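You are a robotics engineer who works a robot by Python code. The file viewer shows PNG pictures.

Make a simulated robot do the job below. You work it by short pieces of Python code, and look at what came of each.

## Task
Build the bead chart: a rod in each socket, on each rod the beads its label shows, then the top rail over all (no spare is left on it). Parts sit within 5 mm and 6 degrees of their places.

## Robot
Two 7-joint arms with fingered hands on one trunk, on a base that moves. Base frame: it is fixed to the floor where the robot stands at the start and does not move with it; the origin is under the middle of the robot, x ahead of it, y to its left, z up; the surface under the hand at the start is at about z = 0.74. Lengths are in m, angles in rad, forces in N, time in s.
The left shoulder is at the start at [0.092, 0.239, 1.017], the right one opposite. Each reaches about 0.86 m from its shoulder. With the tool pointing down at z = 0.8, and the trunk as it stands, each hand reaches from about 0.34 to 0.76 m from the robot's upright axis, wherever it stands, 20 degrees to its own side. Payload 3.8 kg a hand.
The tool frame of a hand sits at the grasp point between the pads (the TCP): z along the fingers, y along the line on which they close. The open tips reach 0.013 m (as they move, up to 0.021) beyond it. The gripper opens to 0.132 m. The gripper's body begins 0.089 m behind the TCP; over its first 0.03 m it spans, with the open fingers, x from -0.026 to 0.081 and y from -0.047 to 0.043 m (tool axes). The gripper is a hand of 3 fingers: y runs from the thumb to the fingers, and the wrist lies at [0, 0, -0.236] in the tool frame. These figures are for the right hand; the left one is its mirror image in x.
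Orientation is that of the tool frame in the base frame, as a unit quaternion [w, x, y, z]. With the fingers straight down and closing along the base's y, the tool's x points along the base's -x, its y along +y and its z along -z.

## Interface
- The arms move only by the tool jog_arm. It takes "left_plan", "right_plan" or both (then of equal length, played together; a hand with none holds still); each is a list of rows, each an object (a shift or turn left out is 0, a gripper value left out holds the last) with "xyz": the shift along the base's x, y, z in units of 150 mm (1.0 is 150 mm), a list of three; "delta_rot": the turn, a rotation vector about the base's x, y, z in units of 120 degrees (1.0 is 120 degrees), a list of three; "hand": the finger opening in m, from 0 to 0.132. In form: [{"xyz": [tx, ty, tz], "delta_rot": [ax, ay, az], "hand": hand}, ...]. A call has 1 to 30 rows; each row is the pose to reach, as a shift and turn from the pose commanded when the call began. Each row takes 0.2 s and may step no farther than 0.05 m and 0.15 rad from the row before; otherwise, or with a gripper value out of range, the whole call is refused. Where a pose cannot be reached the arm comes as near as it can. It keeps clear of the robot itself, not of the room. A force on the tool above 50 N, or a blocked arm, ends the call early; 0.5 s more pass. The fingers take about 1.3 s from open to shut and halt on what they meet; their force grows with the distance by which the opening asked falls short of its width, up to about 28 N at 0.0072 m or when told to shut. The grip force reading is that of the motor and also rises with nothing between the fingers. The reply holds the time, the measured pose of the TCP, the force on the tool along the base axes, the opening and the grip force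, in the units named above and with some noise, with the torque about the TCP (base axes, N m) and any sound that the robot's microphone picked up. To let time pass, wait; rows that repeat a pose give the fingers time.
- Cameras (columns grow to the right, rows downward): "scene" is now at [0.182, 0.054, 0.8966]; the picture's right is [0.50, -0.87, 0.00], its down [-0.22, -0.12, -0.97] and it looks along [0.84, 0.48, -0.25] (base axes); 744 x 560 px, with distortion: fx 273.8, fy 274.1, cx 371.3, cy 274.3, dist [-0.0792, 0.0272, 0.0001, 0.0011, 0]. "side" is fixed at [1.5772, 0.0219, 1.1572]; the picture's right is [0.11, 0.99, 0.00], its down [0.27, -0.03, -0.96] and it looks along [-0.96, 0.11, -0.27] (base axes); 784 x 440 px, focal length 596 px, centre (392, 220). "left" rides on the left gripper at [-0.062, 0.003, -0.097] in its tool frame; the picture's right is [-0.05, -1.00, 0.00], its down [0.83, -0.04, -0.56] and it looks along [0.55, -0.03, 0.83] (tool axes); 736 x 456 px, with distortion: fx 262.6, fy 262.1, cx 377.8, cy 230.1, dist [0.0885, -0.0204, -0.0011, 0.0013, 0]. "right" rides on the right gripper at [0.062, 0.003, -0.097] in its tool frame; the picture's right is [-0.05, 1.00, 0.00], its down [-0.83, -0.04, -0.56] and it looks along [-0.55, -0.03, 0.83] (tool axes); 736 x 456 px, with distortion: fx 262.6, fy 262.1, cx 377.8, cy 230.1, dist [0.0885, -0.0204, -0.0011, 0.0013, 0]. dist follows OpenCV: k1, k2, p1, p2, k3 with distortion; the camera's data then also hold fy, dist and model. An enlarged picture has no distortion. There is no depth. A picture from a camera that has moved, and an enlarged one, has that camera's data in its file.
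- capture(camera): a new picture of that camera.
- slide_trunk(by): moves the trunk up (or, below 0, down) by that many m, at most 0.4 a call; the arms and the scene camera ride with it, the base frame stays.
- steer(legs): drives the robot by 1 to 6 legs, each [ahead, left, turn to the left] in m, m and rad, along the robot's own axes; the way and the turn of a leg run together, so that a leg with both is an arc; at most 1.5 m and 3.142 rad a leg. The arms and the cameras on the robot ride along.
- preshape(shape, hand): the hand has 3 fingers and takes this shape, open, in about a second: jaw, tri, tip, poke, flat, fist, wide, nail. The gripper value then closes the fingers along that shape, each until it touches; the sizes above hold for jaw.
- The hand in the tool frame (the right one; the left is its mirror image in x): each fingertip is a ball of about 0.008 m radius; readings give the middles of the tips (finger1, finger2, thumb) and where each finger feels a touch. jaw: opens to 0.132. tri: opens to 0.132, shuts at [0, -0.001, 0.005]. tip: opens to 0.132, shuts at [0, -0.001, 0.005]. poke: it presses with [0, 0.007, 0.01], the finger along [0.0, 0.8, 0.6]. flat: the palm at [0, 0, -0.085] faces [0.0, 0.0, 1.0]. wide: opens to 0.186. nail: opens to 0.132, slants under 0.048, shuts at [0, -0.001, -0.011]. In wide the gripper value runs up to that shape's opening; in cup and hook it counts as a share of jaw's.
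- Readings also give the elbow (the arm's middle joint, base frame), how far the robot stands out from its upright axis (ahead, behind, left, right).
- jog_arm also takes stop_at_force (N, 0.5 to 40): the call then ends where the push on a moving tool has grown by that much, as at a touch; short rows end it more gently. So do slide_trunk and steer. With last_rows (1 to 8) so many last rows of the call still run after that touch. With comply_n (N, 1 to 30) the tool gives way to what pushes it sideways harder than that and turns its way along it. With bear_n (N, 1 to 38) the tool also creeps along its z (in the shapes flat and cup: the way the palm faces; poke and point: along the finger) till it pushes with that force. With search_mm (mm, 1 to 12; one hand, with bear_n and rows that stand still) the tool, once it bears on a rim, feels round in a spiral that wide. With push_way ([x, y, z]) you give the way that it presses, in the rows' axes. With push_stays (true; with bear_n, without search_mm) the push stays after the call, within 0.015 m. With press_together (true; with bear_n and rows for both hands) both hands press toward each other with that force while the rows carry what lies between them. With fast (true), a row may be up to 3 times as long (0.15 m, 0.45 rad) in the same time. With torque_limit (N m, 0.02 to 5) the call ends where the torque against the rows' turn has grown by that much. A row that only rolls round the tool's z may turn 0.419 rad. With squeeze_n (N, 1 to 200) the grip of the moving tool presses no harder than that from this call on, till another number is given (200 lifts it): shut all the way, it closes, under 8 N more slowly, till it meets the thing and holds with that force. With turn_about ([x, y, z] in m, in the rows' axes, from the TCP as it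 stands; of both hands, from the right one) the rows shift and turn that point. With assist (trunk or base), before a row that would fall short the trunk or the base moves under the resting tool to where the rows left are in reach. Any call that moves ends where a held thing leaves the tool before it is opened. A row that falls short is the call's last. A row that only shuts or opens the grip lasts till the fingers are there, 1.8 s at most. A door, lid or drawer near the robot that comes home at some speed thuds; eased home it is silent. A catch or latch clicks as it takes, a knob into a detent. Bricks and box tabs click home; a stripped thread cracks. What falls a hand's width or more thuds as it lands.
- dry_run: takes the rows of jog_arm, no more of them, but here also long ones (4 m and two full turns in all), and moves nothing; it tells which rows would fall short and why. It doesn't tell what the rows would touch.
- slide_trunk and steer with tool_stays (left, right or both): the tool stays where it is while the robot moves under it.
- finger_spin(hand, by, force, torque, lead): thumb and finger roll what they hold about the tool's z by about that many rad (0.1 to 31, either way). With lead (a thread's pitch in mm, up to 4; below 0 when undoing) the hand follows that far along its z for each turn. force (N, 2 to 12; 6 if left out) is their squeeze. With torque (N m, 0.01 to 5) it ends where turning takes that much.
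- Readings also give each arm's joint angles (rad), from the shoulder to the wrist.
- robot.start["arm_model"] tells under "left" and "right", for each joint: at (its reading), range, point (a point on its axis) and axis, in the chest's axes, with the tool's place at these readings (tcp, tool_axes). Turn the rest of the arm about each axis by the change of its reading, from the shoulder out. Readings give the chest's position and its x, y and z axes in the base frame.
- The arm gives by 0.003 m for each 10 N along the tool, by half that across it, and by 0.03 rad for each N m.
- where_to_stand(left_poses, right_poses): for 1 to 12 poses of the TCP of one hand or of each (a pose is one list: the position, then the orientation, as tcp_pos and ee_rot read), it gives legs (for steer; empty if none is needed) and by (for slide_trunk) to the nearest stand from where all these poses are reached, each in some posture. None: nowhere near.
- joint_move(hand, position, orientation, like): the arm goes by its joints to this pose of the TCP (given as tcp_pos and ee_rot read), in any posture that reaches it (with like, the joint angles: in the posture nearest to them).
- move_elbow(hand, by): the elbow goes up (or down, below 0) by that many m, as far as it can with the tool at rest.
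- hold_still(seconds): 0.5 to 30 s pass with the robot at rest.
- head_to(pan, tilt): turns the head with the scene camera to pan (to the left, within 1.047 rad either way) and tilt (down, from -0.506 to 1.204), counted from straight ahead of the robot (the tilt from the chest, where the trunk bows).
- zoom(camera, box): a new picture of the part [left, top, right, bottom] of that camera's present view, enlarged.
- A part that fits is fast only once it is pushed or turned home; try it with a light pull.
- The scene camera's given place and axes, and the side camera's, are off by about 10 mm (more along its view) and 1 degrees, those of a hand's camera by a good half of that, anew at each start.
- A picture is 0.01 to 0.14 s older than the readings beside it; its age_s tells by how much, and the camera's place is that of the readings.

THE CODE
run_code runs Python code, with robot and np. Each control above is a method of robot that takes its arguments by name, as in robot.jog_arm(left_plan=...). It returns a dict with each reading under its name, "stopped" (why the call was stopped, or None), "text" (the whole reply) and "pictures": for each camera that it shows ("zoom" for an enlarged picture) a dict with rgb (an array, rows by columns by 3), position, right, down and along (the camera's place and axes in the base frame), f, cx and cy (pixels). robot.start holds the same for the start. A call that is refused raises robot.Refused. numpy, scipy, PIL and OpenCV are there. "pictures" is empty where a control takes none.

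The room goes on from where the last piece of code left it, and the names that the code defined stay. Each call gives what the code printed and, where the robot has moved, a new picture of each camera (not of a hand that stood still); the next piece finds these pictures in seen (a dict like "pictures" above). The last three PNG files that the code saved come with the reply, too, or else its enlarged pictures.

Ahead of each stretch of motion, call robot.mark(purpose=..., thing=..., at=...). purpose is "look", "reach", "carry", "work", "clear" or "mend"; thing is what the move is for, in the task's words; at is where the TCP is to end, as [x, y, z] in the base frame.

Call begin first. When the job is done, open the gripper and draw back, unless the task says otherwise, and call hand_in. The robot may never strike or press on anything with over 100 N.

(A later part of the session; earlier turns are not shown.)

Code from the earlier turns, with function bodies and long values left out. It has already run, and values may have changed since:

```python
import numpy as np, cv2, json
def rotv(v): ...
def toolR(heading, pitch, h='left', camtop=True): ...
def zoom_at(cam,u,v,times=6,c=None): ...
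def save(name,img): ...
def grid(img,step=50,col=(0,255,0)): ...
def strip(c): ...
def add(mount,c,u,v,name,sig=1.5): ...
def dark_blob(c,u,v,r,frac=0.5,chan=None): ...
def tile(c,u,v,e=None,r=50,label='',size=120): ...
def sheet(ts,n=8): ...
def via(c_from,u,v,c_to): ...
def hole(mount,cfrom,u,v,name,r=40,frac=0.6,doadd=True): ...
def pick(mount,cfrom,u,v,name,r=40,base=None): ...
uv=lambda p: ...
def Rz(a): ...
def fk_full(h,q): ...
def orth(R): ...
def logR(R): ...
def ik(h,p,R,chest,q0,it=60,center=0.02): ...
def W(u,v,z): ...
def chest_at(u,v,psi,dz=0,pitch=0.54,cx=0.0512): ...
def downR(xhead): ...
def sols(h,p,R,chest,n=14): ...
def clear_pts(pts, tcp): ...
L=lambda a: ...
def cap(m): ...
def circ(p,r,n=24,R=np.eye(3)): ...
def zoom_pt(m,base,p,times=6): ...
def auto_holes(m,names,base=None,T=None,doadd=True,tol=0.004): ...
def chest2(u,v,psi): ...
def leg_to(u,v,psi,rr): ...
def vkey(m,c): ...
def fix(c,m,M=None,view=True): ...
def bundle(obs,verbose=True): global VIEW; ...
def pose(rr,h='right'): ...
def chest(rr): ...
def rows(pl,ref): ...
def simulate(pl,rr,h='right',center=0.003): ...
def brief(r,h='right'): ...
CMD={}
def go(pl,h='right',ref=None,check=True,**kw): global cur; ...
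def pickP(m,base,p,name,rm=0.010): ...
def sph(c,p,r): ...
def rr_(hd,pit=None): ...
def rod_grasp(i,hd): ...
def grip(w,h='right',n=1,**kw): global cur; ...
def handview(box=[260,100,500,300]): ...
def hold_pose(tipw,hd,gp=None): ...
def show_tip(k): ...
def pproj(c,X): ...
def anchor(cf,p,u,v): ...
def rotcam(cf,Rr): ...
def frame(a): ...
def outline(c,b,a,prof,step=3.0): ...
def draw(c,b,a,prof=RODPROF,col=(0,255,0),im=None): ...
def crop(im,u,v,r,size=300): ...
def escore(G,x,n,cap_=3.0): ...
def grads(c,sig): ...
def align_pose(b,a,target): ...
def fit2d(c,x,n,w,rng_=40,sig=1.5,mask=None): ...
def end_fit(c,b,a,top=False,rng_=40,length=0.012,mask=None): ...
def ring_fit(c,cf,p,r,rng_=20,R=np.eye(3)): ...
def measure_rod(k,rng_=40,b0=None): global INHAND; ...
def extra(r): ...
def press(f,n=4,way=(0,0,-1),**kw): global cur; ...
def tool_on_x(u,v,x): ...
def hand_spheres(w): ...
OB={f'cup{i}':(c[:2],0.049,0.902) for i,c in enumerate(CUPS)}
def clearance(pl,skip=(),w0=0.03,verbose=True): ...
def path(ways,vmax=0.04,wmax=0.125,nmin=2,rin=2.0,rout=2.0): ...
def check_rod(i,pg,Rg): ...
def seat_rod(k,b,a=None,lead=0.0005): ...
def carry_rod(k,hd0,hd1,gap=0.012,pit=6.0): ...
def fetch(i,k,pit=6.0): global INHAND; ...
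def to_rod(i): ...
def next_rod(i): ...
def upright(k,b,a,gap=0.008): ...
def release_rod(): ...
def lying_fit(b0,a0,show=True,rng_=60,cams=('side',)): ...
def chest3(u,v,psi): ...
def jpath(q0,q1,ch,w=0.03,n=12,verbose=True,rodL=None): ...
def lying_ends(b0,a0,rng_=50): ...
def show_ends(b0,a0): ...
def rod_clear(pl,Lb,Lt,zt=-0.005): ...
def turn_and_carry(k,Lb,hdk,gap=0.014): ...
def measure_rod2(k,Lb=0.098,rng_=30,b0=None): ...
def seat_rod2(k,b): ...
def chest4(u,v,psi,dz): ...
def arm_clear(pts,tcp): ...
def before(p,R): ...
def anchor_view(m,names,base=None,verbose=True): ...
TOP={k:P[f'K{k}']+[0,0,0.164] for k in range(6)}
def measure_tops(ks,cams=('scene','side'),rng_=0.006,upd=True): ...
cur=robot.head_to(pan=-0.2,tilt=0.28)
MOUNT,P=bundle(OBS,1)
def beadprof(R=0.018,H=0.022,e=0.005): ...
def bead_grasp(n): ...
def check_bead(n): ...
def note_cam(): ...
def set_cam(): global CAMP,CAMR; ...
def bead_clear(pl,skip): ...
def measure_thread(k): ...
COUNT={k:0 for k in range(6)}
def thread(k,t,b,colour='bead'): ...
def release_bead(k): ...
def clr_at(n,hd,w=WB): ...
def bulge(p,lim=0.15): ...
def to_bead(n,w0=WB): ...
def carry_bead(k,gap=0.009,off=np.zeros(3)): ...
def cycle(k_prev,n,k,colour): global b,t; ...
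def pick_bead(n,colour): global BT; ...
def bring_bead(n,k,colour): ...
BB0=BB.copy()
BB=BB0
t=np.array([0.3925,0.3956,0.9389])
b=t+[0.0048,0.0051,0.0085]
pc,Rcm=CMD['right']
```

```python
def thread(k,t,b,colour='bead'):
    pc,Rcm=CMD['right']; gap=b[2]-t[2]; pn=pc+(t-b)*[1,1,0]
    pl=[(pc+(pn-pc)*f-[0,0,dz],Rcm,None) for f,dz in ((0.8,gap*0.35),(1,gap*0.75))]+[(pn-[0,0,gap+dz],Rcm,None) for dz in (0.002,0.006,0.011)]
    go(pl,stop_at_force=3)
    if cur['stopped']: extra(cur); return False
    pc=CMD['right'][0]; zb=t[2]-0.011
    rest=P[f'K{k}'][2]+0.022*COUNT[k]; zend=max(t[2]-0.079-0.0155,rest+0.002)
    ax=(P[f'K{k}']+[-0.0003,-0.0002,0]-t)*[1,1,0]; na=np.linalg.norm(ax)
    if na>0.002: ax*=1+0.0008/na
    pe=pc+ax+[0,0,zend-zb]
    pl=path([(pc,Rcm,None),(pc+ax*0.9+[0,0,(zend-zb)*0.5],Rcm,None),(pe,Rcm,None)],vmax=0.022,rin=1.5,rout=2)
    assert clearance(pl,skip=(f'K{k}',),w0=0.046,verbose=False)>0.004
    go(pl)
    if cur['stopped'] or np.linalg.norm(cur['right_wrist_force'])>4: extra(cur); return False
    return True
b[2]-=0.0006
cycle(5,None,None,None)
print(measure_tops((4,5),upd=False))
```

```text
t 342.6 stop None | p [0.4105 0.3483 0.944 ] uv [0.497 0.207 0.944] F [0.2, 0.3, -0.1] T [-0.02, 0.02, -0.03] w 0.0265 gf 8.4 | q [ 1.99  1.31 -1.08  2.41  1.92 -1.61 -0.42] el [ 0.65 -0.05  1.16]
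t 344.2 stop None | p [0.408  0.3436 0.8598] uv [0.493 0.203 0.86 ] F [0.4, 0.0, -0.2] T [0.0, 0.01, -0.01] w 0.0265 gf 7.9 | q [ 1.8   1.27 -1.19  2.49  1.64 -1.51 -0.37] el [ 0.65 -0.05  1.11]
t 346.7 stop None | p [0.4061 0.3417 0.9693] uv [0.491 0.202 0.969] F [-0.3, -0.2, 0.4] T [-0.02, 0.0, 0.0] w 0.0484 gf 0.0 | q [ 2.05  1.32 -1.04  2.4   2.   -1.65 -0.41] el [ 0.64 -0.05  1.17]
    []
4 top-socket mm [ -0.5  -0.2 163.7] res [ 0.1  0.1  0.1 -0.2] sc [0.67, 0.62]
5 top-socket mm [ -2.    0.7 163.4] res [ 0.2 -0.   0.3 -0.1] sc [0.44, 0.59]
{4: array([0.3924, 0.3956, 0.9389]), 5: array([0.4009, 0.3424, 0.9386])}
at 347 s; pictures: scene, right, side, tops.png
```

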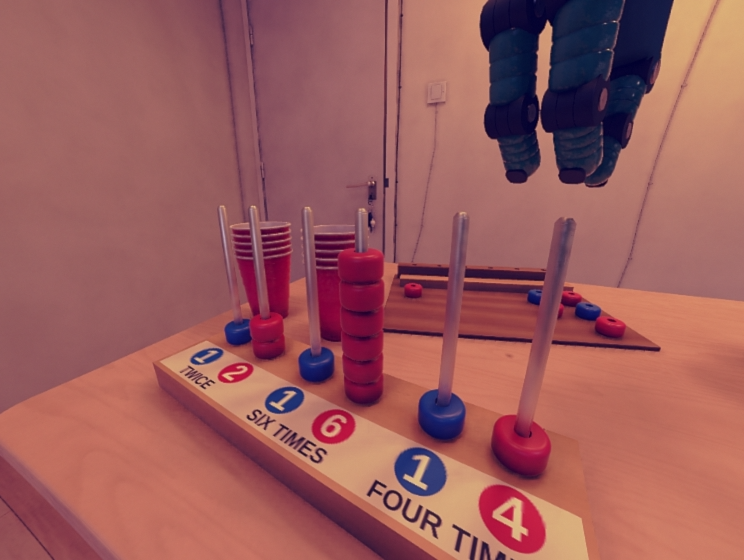

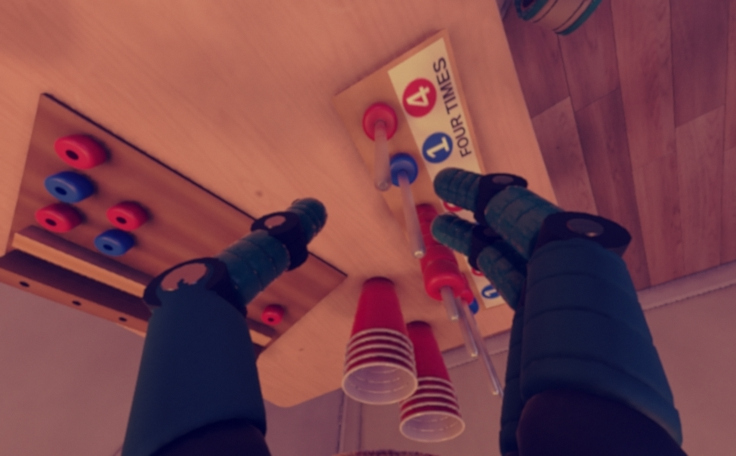

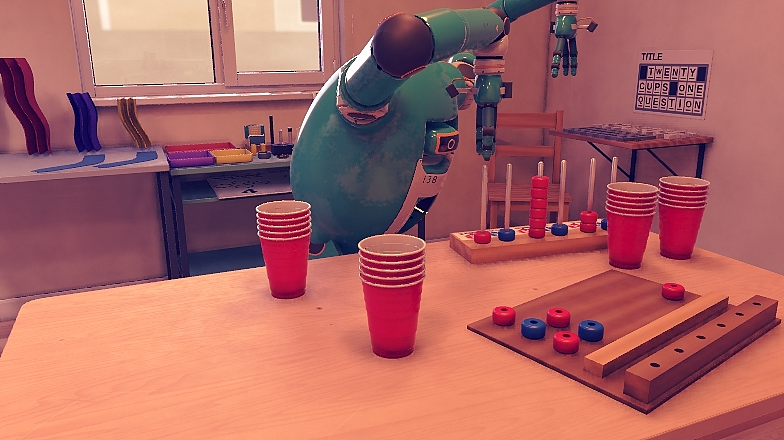

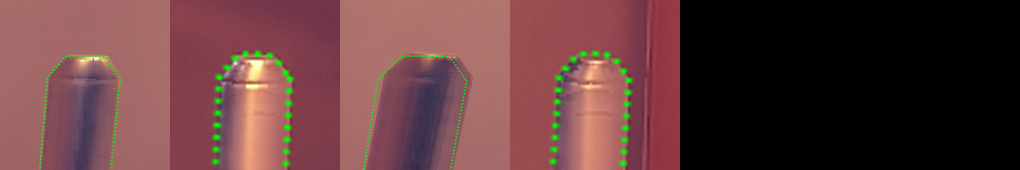

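```python
TOP[5]=np.r_[P['K5'][:2],0.9389]; r_=measure_tops((5,),upd=False); TOP[5]=np.r_[r_[5][:2],0.9389]
assert np.linalg.norm((TOP[5]-P['K5'])[:2])<0.004
if pick_bead('B00','red'): t,b=bring_bead('B00',5,'red')
```

```text
5 top-socket mm [ -0.4  -0.1 163.7] res [ 0.2  0.4  0.3 -0.4] sc [0.51, 0.61]
clear [('B00', (0.009, 12)), ('B10', (0.0135, 13)), ('K5', (0.0153, 1)), ('K4', (0.0321, 0))]
t 350.0 stop None | p [0.7358 0.2901 0.7652] uv [0.789 0.053 0.765] F [-0.3, 0.4, -0.3] T [0.0, -0.01, 0.01] w 0.0513 gf 0.0 | q [ 1.48  1.62 -1.32  1.65  1.68 -1.2  -1.62] el [ 0.61 -0.17  1.11]
t 351.7 stop None | p [0.7359 0.29   0.7654] uv [0.789 0.053 0.765] F [0.1, -0.5, -0.1] T [-0.01, -0.02, -0.03] w 0.0267 gf 8.3 | q [ 1.48  1.62 -1.32  1.65  1.68 -1.2  -1.62] el [ 0.61 -0.17  1.1 ]
   tips [[0.0118, 0.0226, 0.0047], [-0.0117, 0.0216, 0.0047], [-0.0006, -0.0213, 0.0034]] ['right_touch: [[0.0096, 0.0175, 0.0052], [-0.0088, 0.0173, 0.005], [0.0019, -0.0153, 0.0034]]']
bead top in tool mm [ 0.   3.7 -5.8] score 0.83
grip ok True
clear [('K5', (0.0168, 13)), ('B10', (0.017, 0)), ('K4', (0.0325, 13)), ('B11', (0.0476, 0))]
bead clear (0.0079, 'K5', 13)
t 354.9 stop None | p [0.4073 0.3414 0.9634] uv [0.492 0.201 0.963] F [-1.1, -0.5, 0.2] T [0.0, -0.03, 0.01] w 0.0269 gf 8.9 | q [ 2.04  1.33 -1.05  2.41  2.   -1.64 -0.41] el [ 0.64 -0.06  1.17]
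bead top in tool mm [ 0.3  3.5 -6.5] score 0.73
bead-rod mm [ 1.8 -2.1 10.1] | top-TOP [ 0.2  0.2 -0. ] bead-pred [-0.8 -2.5  1. ] res [-0.  -0.   0.1  0.1  0.2  0.2  0.2  0. ] sc [(0.65, 0.64), (0.68, 0.7)]
at 355 s; pictures: scene, right, side, tops.png, g.png, m.png
```

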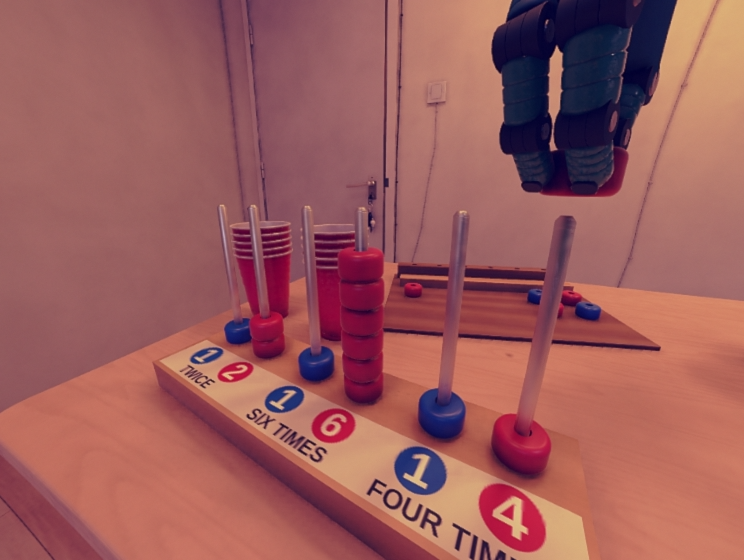

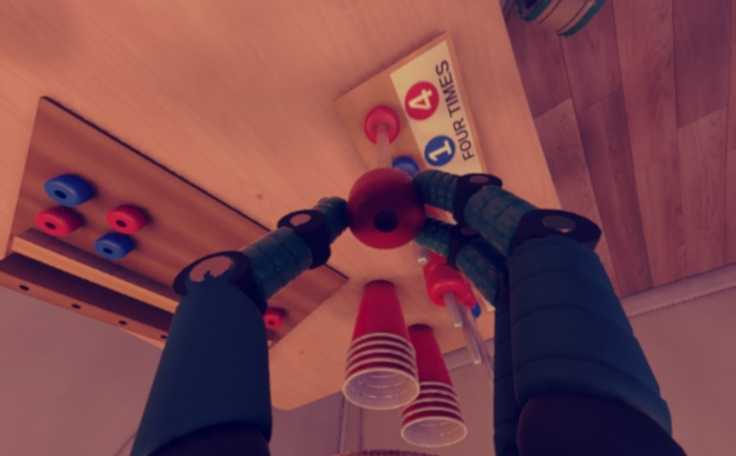

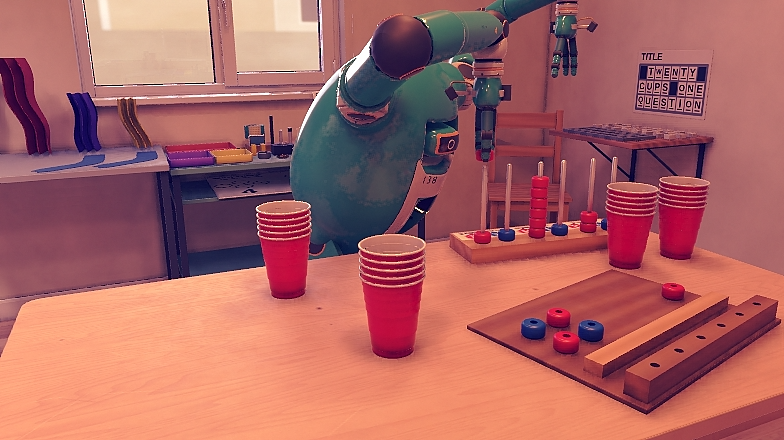

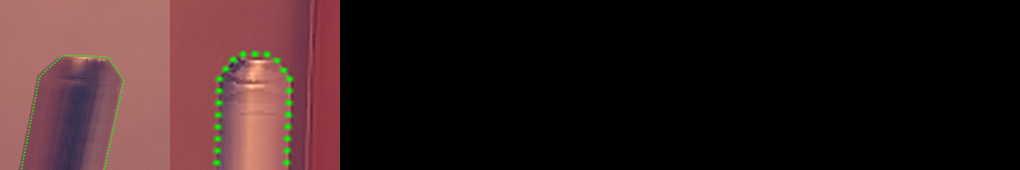

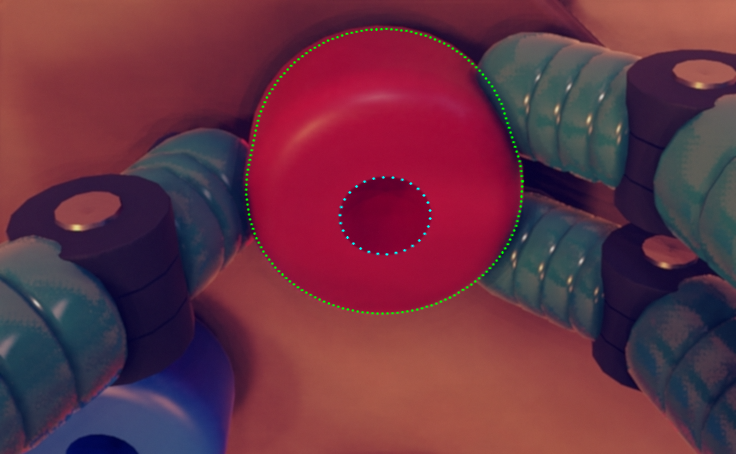

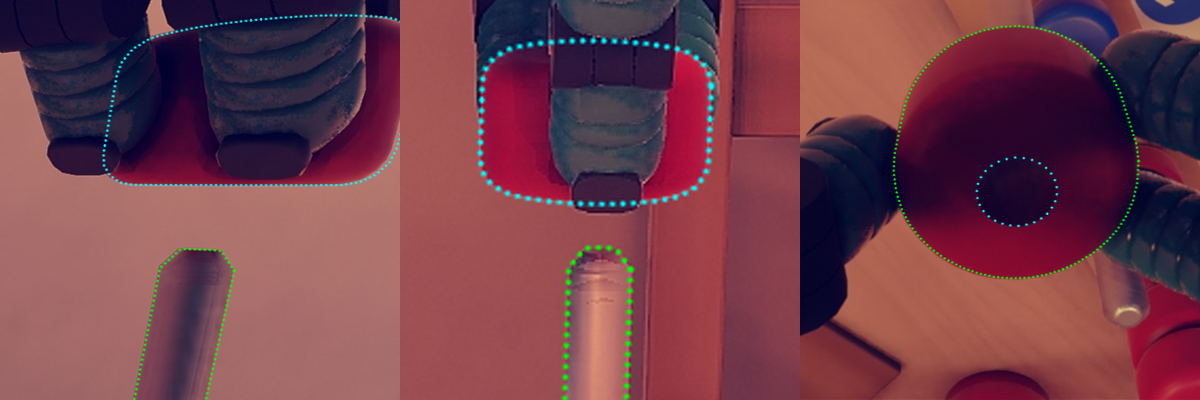

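```python
b[0]-=0.0004
cycle(5,'B11',5,'red')
```

```text
t 356.4 stop None | p [0.4043 0.3432 0.9425] uv [0.49  0.204 0.942] F [-0.5, 0.4, -0.4] T [0.0, 0.01, 0.0] w 0.0269 gf 8.5 | q [ 2.    1.31 -1.08  2.43  1.93 -1.61 -0.39] el [ 0.65 -0.05  1.16]
t 358.1 stop None | p [0.4047 0.3431 0.8575] uv [0.49  0.204 0.858] F [0.4, 0.2, 0.2] T [0.01, -0.02, -0.02] w 0.027 gf 8.0 | q [ 1.81  1.27 -1.2   2.49  1.64 -1.51 -0.36] el [ 0.65 -0.05  1.11]
t 360.7 stop None | p [0.4051 0.3429 0.968 ] uv [0.49  0.204 0.968] F [-0.2, -0.6, -0.2] T [0.01, -0.02, -0.01] w 0.0485 gf 0.1 | q [ 2.05  1.32 -1.05  2.4   2.   -1.64 -0.4 ] el [ 0.64 -0.05  1.17]
    []
clear [('B11', (0.009, 12)), ('B21', (0.0134, 13)), ('K5', (0.0146, 1)), ('B10', (0.0162, 13))]
t 363.9 stop None | p [0.7555 0.3734 0.7668] uv [0.833 0.126 0.767] F [0.4, 0.8, 0.6] T [0.0, 0.0, -0.01] w 0.0513 gf 0.1 | q [ 1.55  1.37 -1.24  1.37  1.63 -1.34 -1.64] el [ 0.64 -0.1   1.07]
t 365.4 stop None | p [0.7551 0.373  0.767 ] uv [0.833 0.126 0.767] F [0.4, 0.4, -0.2] T [0.01, 0.01, -0.02] w 0.0248 gf 12.3 | q [ 1.56  1.37 -1.24  1.37  1.63 -1.34 -1.64] el [ 0.64 -0.1   1.07]
   tips [[0.0124, 0.0225, 0.0062], [-0.0125, 0.0185, 0.005], [-0.0003, -0.0224, 0.004]] ['right_touch: [[0.0094, 0.0161, 0.0058], [-0.0084, 0.0129, 0.0045], [0.0017, -0.0154, 0.004]]']
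bead top in tool mm [ 2.9  1.  -4.3] score 0.82
grip ok False
PICK PROBLEM
at 365 s; pictures: scene, right, side, g.png
```

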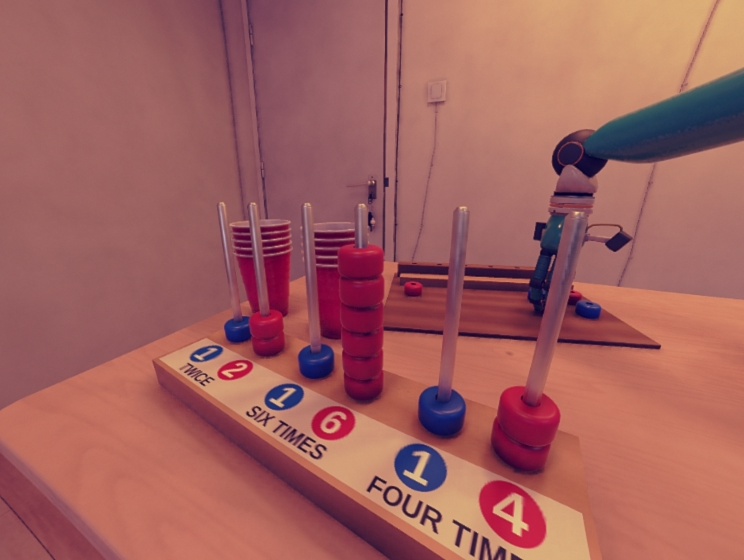

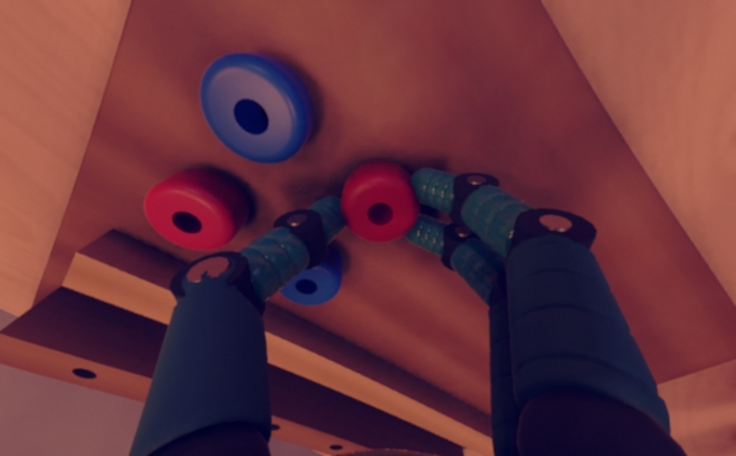

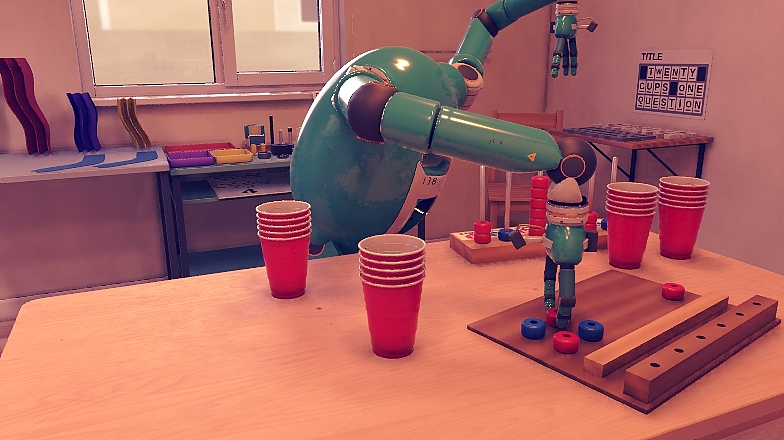

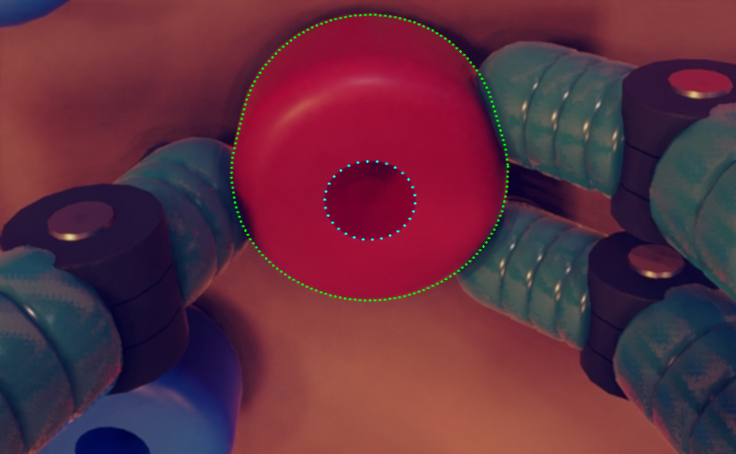

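```python
TOP[5]=np.r_[P['K5'][:2]+[0,-0.004],0.9389]; r_=measure_tops((5,),upd=False); TOP[5]=np.r_[r_[5][:2],0.9389]; r_=measure_tops((4,5),upd=False)
```

```text
5 top-socket mm [ -2.   -4.7 163.3] res [ 0.7  1.6  1.2 -3. ] sc [0.52, 0.5]
4 top-socket mm [ -9.2  -4.1 163.6] res [  0.4   1.7   0.5 -19.2] sc [0.63, 0.21]
5 top-socket mm [ -2.1  -4.8 163.3] res [ 0.6  1.6  0.8 -3. ] sc [0.54, 0.48]
at 365 s; pictures: tops.png
```

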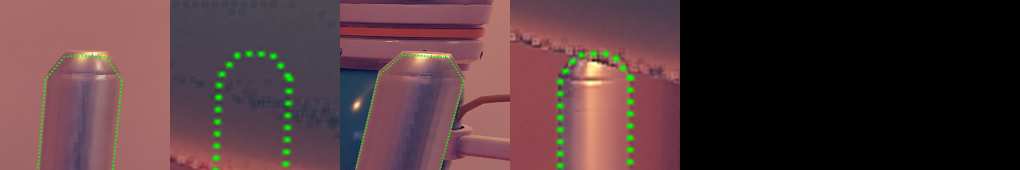

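```python
TOP[5]=np.r_[P['K5'][:2]+[-0.002,-0.0048],0.9389]
t,b=bring_bead('B11',5,'red')
```

```text
clear [('B21', (0.0169, 0)), ('K5', (0.0175, 14)), ('B10', (0.0203, 0)), ('B20', (0.0281, 0))]
bead clear (0.0079, 'K5', 14)
t 368.9 stop None | p [0.4031 0.3384 0.9655] uv [0.487 0.2   0.966] F [-0.1, 0.7, -0.5] T [0.01, 0.01, -0.03] w 0.0248 gf 12.4 | q [ 2.04  1.33 -1.04  2.42  2.   -1.64 -0.39] el [ 0.65 -0.06  1.17]
bead top in tool mm [ 4.   1.7 -6.5] score 0.56
bead-rod mm [ 0.9 -2.   8.8] | top-TOP [-0.3 -0.2  0. ] bead-pred [ 0.3 -4.4 -2.3] res [-0.1 -0.2 -0.3 -0.4  0.3  0.  -0.2  0.2] sc [(0.64, 0.62), (0.66, 0.77)]
at 369 s; pictures: scene, right, side, m.png
```

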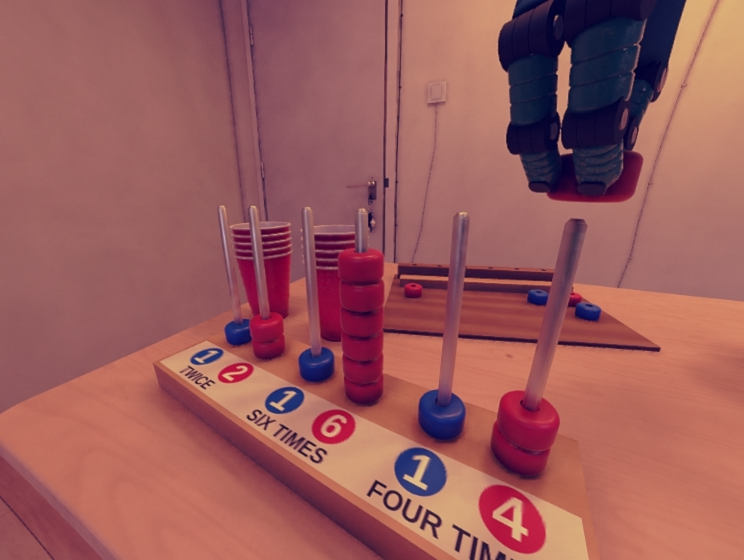

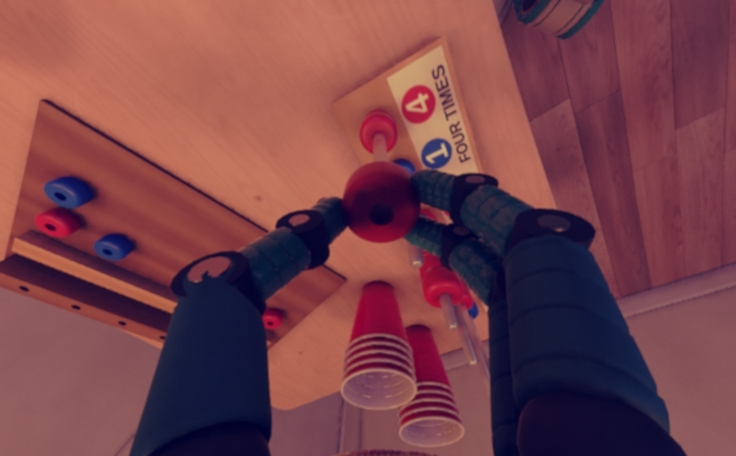

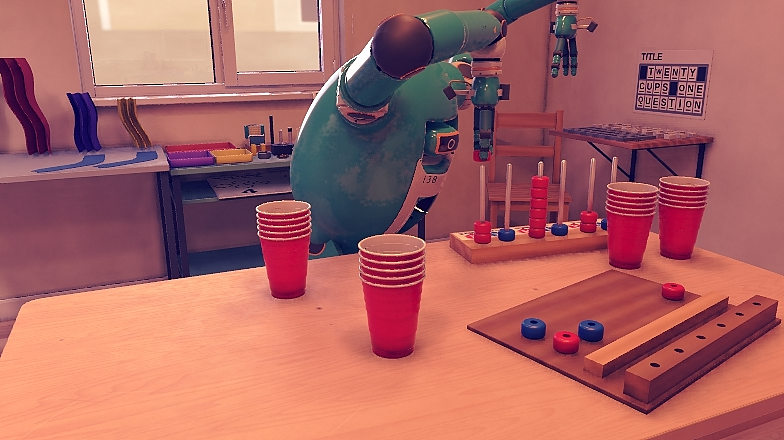

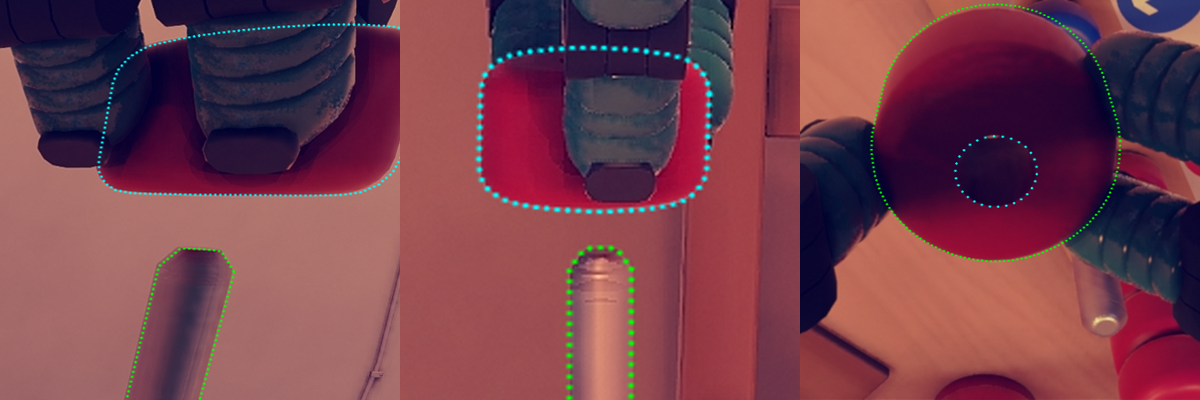

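```python
cycle(5,None,None,None)
TOP[5]=np.r_[P['K5'][:2],0.9389]; r_=measure_tops((4,5),upd=False)
for n in ('B20','B25'):
    pl,pg=to_bead(n); print(n); clearance(pl); simulate(pl,cur,center=0.001); print(robot.dry_run(right_plan=rows(pl,CMD['right']))['text'][:300])
for hd in (-115,-108,-105,-103,-97): print(hd,clr_at('B20',hd,0.047))
```

```text
t 370.3 stop None | p [0.4035 0.3395 0.9443] uv [0.488 0.201 0.944] F [0.8, 0.1, 0.4] T [0.01, -0.01, 0.0] w 0.0248 gf 12.1 | q [ 1.99  1.31 -1.06  2.45  1.94 -1.61 -0.38] el [ 0.64 -0.05  1.15]
t 371.8 stop None | p [0.4048 0.3462 0.8615] uv [0.491 0.207 0.862] F [-0.3, 0.0, 0.2] T [-0.01, -0.02, 0.0] w 0.0249 gf 11.9 | q [ 1.81  1.25 -1.2   2.48  1.64 -1.51 -0.36] el [ 0.65 -0.04  1.11]
t 374.3 stop None | p [0.4054 0.3444 0.9682] uv [0.491 0.205 0.968] F [0.1, 0.5, 0.2] T [-0.01, 0.03, 0.0] w 0.0499 gf 0.2 | q [ 2.06  1.32 -1.06  2.39  2.   -1.64 -0.41] el [ 0.64 -0.05  1.17]
    []
4 top-socket mm [ -0.4  -0.2 163.7] res [ 0.   0.1  0.  -0.1] sc [0.69, 0.61]
5 top-socket mm [  0.1   0.1 163.8] res [ 0.1  0.2  0.1 -0.2] sc [0.5, 0.57]
B20
clear [('B10', (0.0037, 15)), ('B21', (0.0039, 15)), ('B20', (0.009, 14)), ('K5', (0.0147, 1))]
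0 [0.5  0.2  0.97] [ 2.05  1.34 -1.06  2.38  2.   -1.65 -0.45] e0 m0.13 c0.20 [ 0.64 -0.06  1.17]
3 [0.61 0.17 0.97] [ 1.91  1.56 -1.07  2.17  1.91 -1.68 -0.89] e0 m0.32 c0.18 [ 0.62 -0.13  1.16]
6 [0.73 0.13 0.95] [ 1.82  1.6  -1.11  1.82  1.81 -1.68 -1.31] e0 m0.32 c0.17 [ 0.62 -0.14  1.15]
9 [0.83 0.1  0.9 ] [ 1.73  1.5  -1.16  1.41  1.71 -1.61 -1.67] e0 m0.40 c0.17 [ 0.63 -0.12  1.12]
12 [0.9  0.08 0.81] [ 1.62  1.32 -1.21  1.    1.66 -1.46 -1.94] e0 m0.55 c0.12 [ 0.65 -0.08  1.08]
15 [0.9  0.08 0.76] [ 1.55  1.27 -1.2   0.96  1.65 -1.38 -1.96] e0 m0.63 c0.07 [ 0.65 -0.07  1.05]
every row is in reach
right fingertips at the last pose, as now bent (base frame): [[0.8, 0.346, 0.761], [0.806, 0.37, 0.761], [0.867, 0.343, 0.762]]
B25
clear [('B25', (0.009, 13)), ('K4', (0.015, 1)), ('K5', (0.02, 1)), ('cup2', (0.054, 8))]
0 [0.5  0.21 0.97] [ 2.06  1.32 -1.07  2.36  1.99 -1.65 -0.44] e0 m0.15 c0.21 [ 0.64 -0.05  1.17]
3 [0.6  0.26 0.96] [ 2.    1.25 -1.13  1.99  1.85 -1.71 -0.77] e0 m0.30 c0.19 [ 0.65 -0.03  1.15]
6 [0.71 0.31 0.94] [ 1.99  1.09 -1.2   1.51  1.71 -1.71 -1.11] e0 m0.29 c0.15 [0.65 0.02 1.13]
9 [0.8  0.36 0.88] [ 1.95  0.82 -1.26  0.92  1.59 -1.62 -1.47] e0 m0.39 c0.12 [0.64 0.1  1.1 ]
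12 [0.83 0.37 0.78] [ 1.87  0.56 -1.28  0.42  1.54 -1.48 -1.75] e0 m0.38 c0.10 [0.61 0.17 1.05]
14 [0.83 0.37 0.76] [ 1.85  0.52 -1.27  0.34  1.53 -1.45 -1.79] e0 m0.30 c0.07 [0.61 0.18 1.04]
every row is in reach
right fingertips at the last pose, as now bent (base frame): [[0.642, 0.6, 0.761], [0.647, 0.624, 0.761], [0.709, 0.597, 0.762]]
-115 [('B21', -0.0017), ('B10', 0.0112), ('cup1', 0.1115)]
-108 [('B21', 0.0015), ('B10', 0.0069), ('cup1', 0.1093)]
-105 [('B21', 0.003), ('B10', 0.0051), ('cup1', 0.1088)]
-103 [('B10', 0.004), ('B21', 0.004), ('cup1', 0.1086)]
-97 [('B10', 0.0006), ('B21', 0.0076), ('cup1', 0.1089)]
at 374 s; pictures: scene, right, side, tops.png
```

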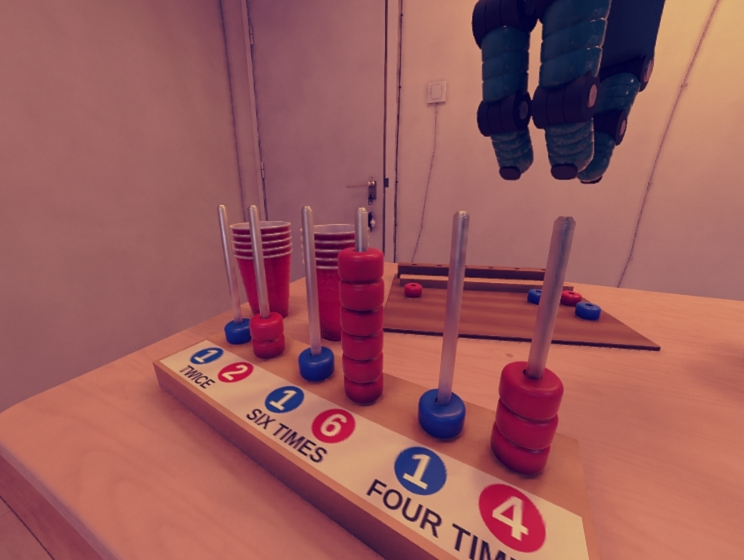

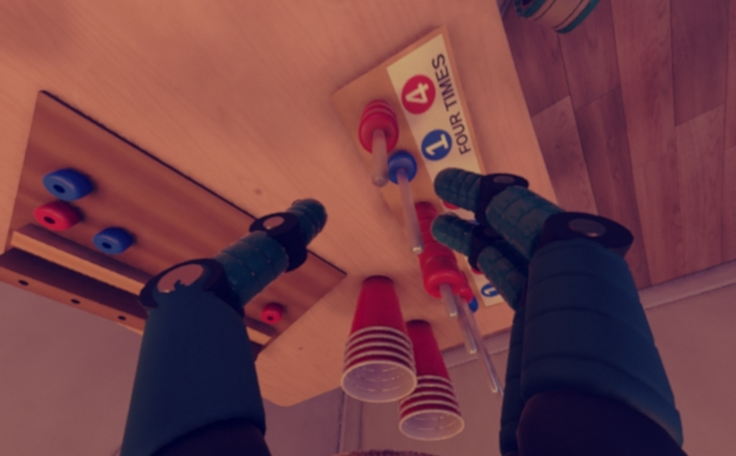

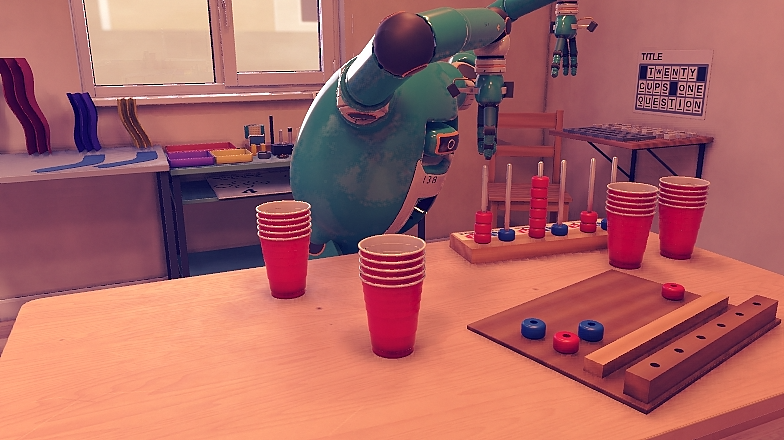

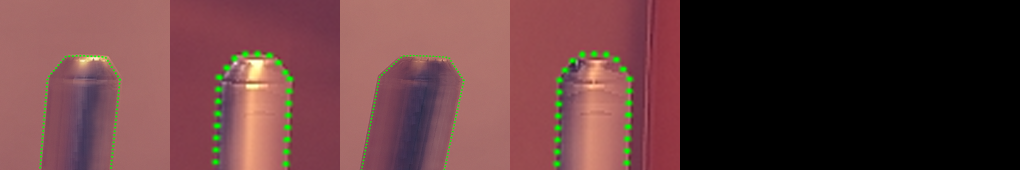

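```python
TOP[5]=np.r_[P['K5'][:2]+[0.0001,0.0001],0.9389]
P['B25']=P['B25']+[0,0.0005,0]
VIEWS={}
VIEWS['k5']=(cap('right'),pose(cur))
def pick_bead(n,colour):
    global BT
    pl,pg=to_bead(n); c=clearance(pl); assert c>0.004,c
    robot.mark(purpose='reach',thing=colour+' bead',at=L(pg)); go(pl)
    if cur['stopped'] or np.linalg.norm(cur['right_wrist_force'])>3: extra(cur); return False
    grip(0.0,squeeze_n=12)
    tc=cur.get('right_touch'); ok=0.023<cur['right_grip_width']<0.033 and tc is not None and all(t is not None for t in tc)
    BT,im=check_bead(n); save('g',im); print('grip ok',ok)
    return ok
ok=pick_bead('B25','red'); VIEWS['b25']=(cap('right'),pose(cur))
```

```text
clear [('B25', (0.009, 14)), ('K4', (0.015, 1)), ('K5', (0.02, 1)), ('cup2', (0.0538, 8))]
t 377.8 stop None | p [0.6757 0.6059 0.766 ] uv [0.828 0.372 0.766] F [0.1, 0.2, 0.9] T [-0.02, 0.0, -0.01] w 0.0525 gf 0.1 | q [ 1.86  0.51 -1.29  0.33  1.56 -1.44 -1.79] el [0.61 0.18 1.04]
t 379.3 stop None | p [0.6761 0.6056 0.7661] uv [0.828 0.371 0.766] F [0.1, -0.3, 0.0] T [0.01, 0.0, -0.01] w 0.0285 gf 7.9 | q [ 1.86  0.52 -1.29  0.33  1.56 -1.44 -1.79] el [0.61 0.18 1.04]
   tips [[0.0118, 0.0211, 0.0054], [-0.0126, 0.021, 0.0054], [-0.0001, -0.0241, 0.004]] ['right_touch: [[0.0093, 0.0148, 0.005], [-0.009, 0.0155, 0.0055], [0.0005, -0.0169, 0.0038]]']
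bead top in tool mm [ 0.1  1.  -5.1] score 0.76
grip ok True
at 379 s; pictures: scene, right, side, g.png
```

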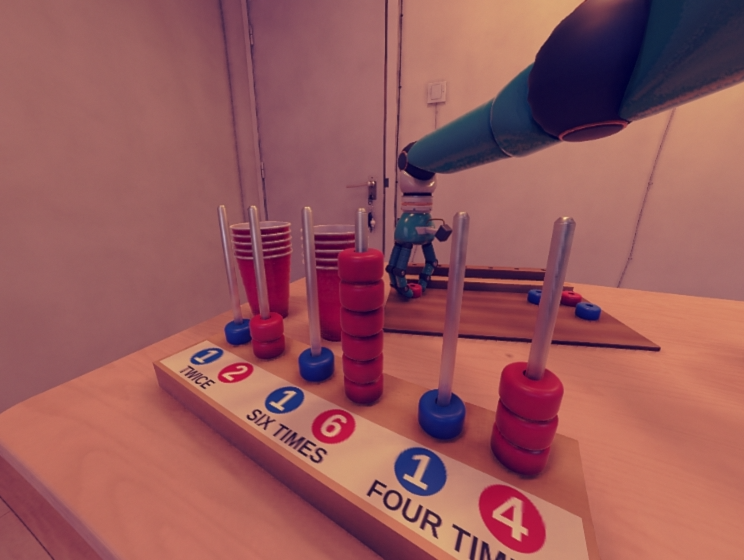

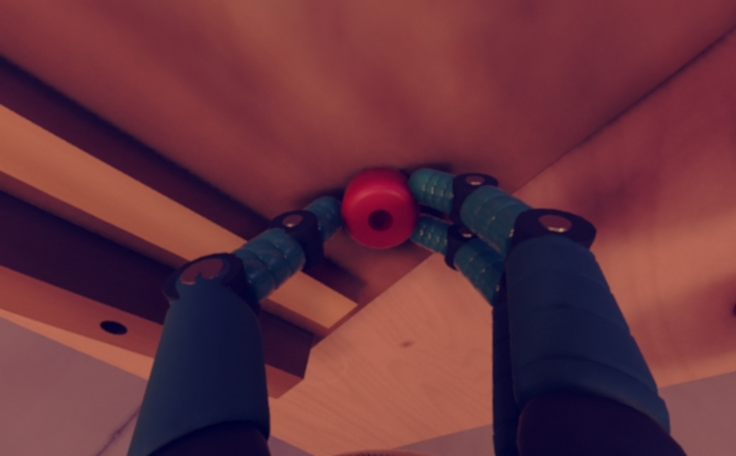

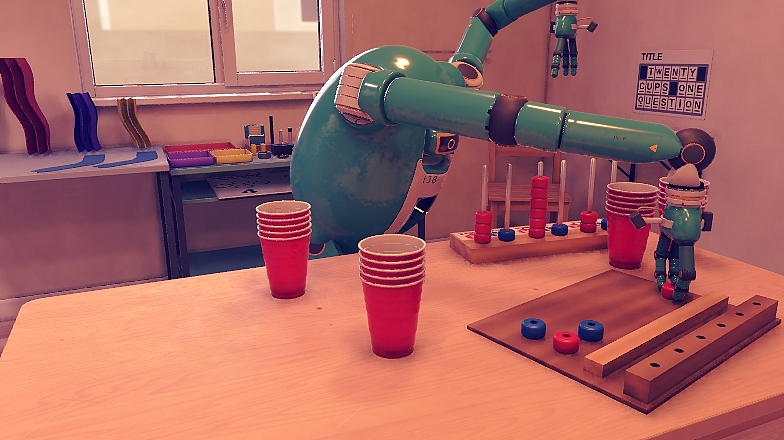

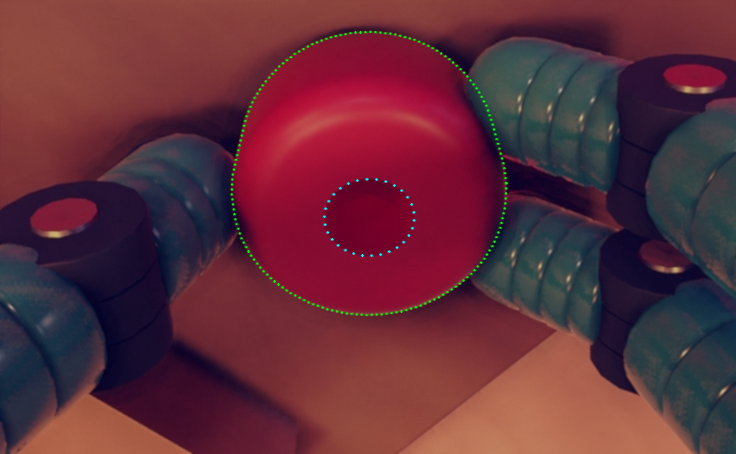

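```python
base=cap('right'); pt,Rt=pose(cur)
z1=robot.zoom(camera='right',box=[200,240,420,376])['pictures']['zoom']
z2=robot.zoom(camera='right',box=[0,40,260,201])['pictures']['zoom']
VIEWS['b25z']=(z1,z2,pose(cur))
z3=robot.zoom(camera='side',box=[560,320,690,393])['pictures']['zoom']; VIEWS['sideR']=z3
z4=robot.zoom(camera='side',box=[660,275,784,345])['pictures']['zoom']; VIEWS['sideL']=z4
save('a',z1['rgb']); save('b',z3['rgb']); save('c',z4['rgb'])
print(MOUNT,CAMP,CAMR)
```

```text
{'scene': array([ 0.0055, -0.0033,  0.0081, -0.01  , -0.0068, -0.0013]), 'side': array([ 0.0014,  0.0016,  0.0072,  0.0058, -0.0038,  0.0065]), 'left': array([-0.0011, -0.0022,  0.004 , -0.0001, -0.0016,  0.0022]), 'right': array([-0.0005,  0.0044, -0.0042,  0.0019, -0.0028,  0.0057])} [ 0.0611  0.0033 -0.1046] [[-0.0583 -0.8315 -0.5524]
 [ 0.9983 -0.0491 -0.0314]
 [-0.0011 -0.5533  0.833 ]]
at 379 s; pictures: a.png, b.png, c.png
```

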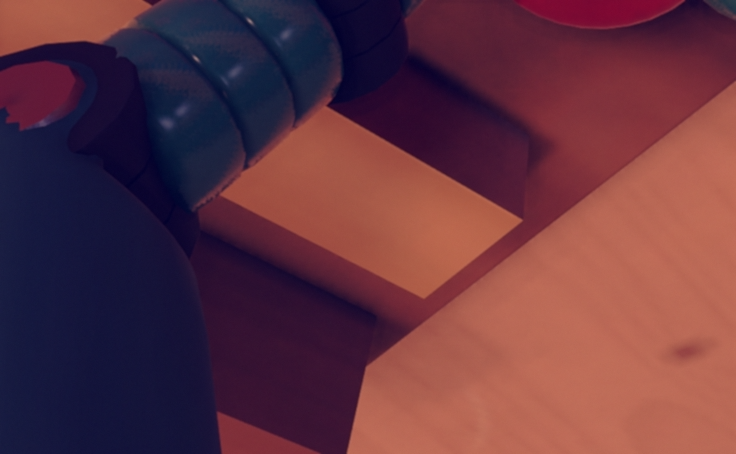

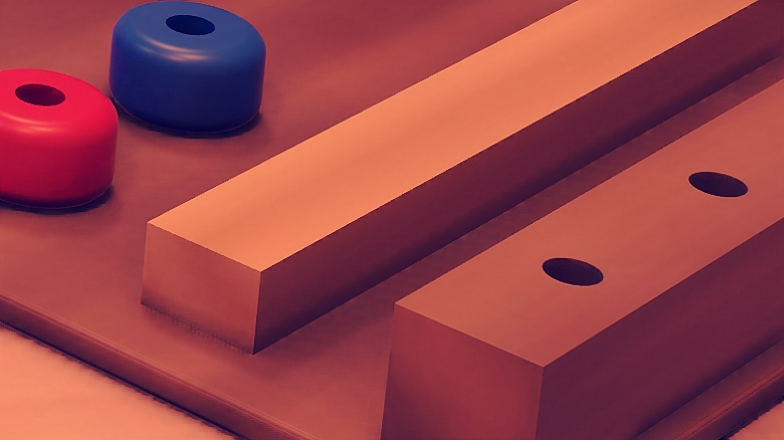

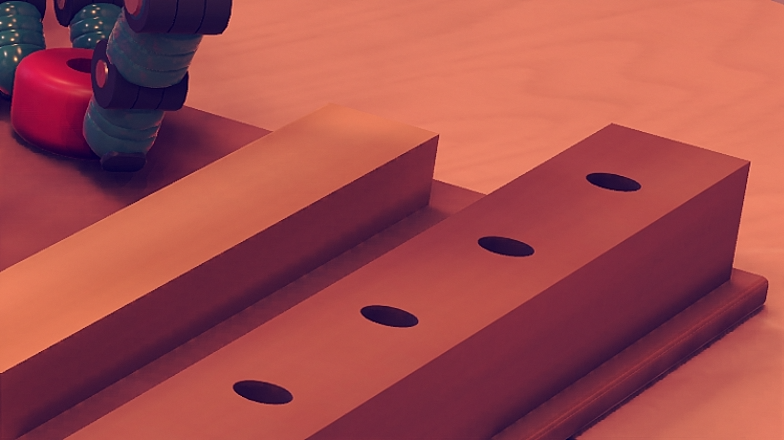

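```python
t,b=bring_bead('B25',5,'red')
```

```text
clear [('K5', (0.0175, 14)), ('K4', (0.0315, 11)), ('cup2', (0.0636, 5)), ('K3', (0.0739, 10))]
bead clear (0.0079, 'K5', 14)
t 382.7 stop None | p [0.4052 0.3419 0.964 ] uv [0.49  0.203 0.964] F [0.4, 0.4, 0.5] T [0.03, 0.01, 0.0] w 0.0279 gf 12.1 | q [ 2.05  1.33 -1.05  2.41  2.   -1.64 -0.4 ] el [ 0.64 -0.05  1.17]
bead top in tool mm [ 0.4  1.7 -6.5] score 0.75
bead-rod mm [ 0.5 -0.4  9.2] | top-TOP [-0.2  0.2  0. ] bead-pred [ 0.  -1.1 -0.3] res [-0.   0.  -0.   0.1  0.1  0.   0.1 -0.1] sc [(0.66, 0.67), (0.67, 0.75)]
at 383 s; pictures: scene, right, side, m.png
```

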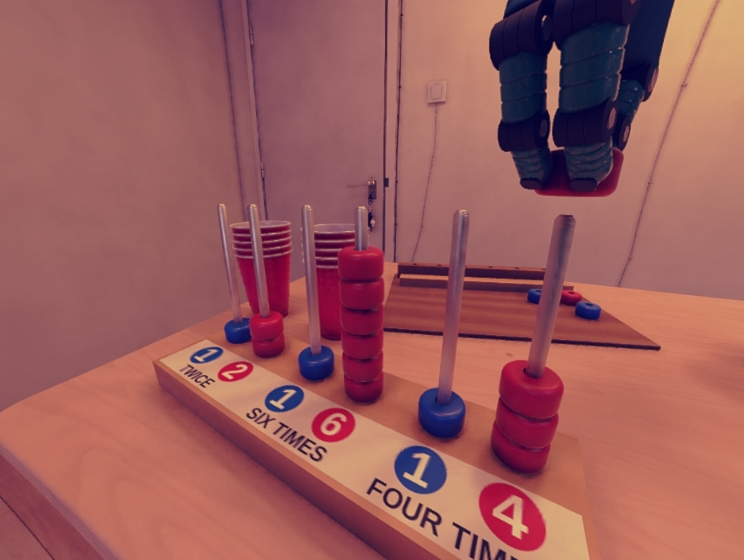

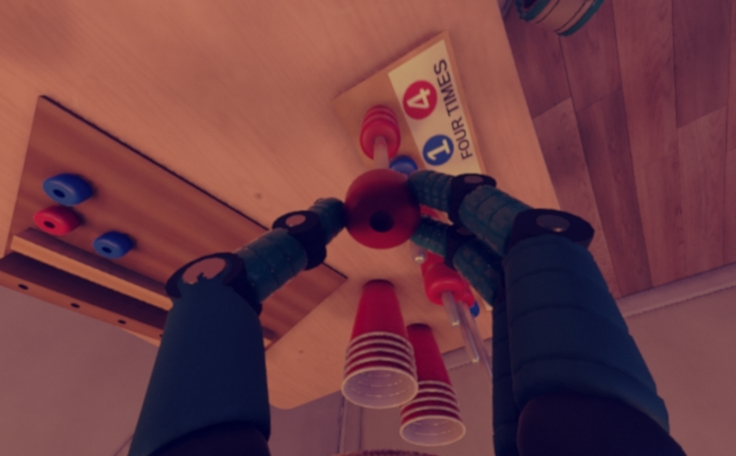

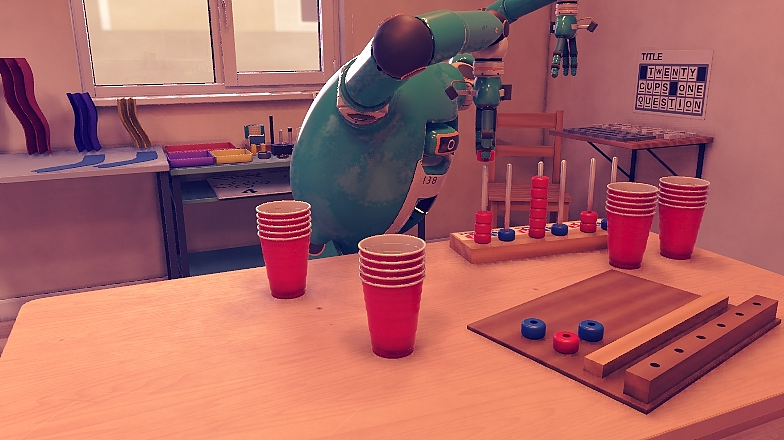

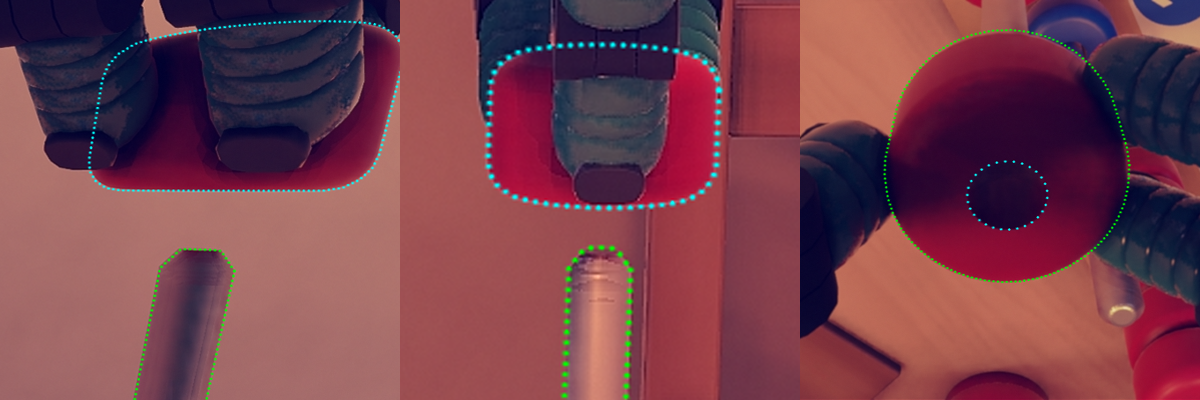

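```python
print(thread(5,t,b))
r_=measure_tops((5,),upd=False)
pt,Rt=pose(cur); base=cap('scene'); z=zoom_pt('scene',base,pt+[0,0,0.03],2.0); save('a',z[0]['rgb'])
```

```text
t 384.2 stop None | p [0.405  0.3421 0.944 ] uv [0.49  0.203 0.944] F [0.1, -0.6, -0.3] T [0.03, -0.03, 0.01] w 0.0279 gf 12.3 | q [ 2.    1.32 -1.07  2.44  1.94 -1.61 -0.39] el [ 0.64 -0.05  1.16]
t 385.8 stop None | p [0.403  0.3417 0.861 ] uv [0.488 0.203 0.861] F [0.0, 0.6, -0.2] T [-0.01, 0.0, 0.02] w 0.0279 gf 11.6 | q [ 1.83  1.27 -1.21  2.5   1.65 -1.5  -0.36] el [ 0.66 -0.05  1.11]
True
5 top-socket mm [-24.4   1.8 163.9] res [ 0.8 14.   2.  -5.1] sc [0.28, 0.58]
at 386 s; pictures: scene, right, side, tops.png, a.png
```

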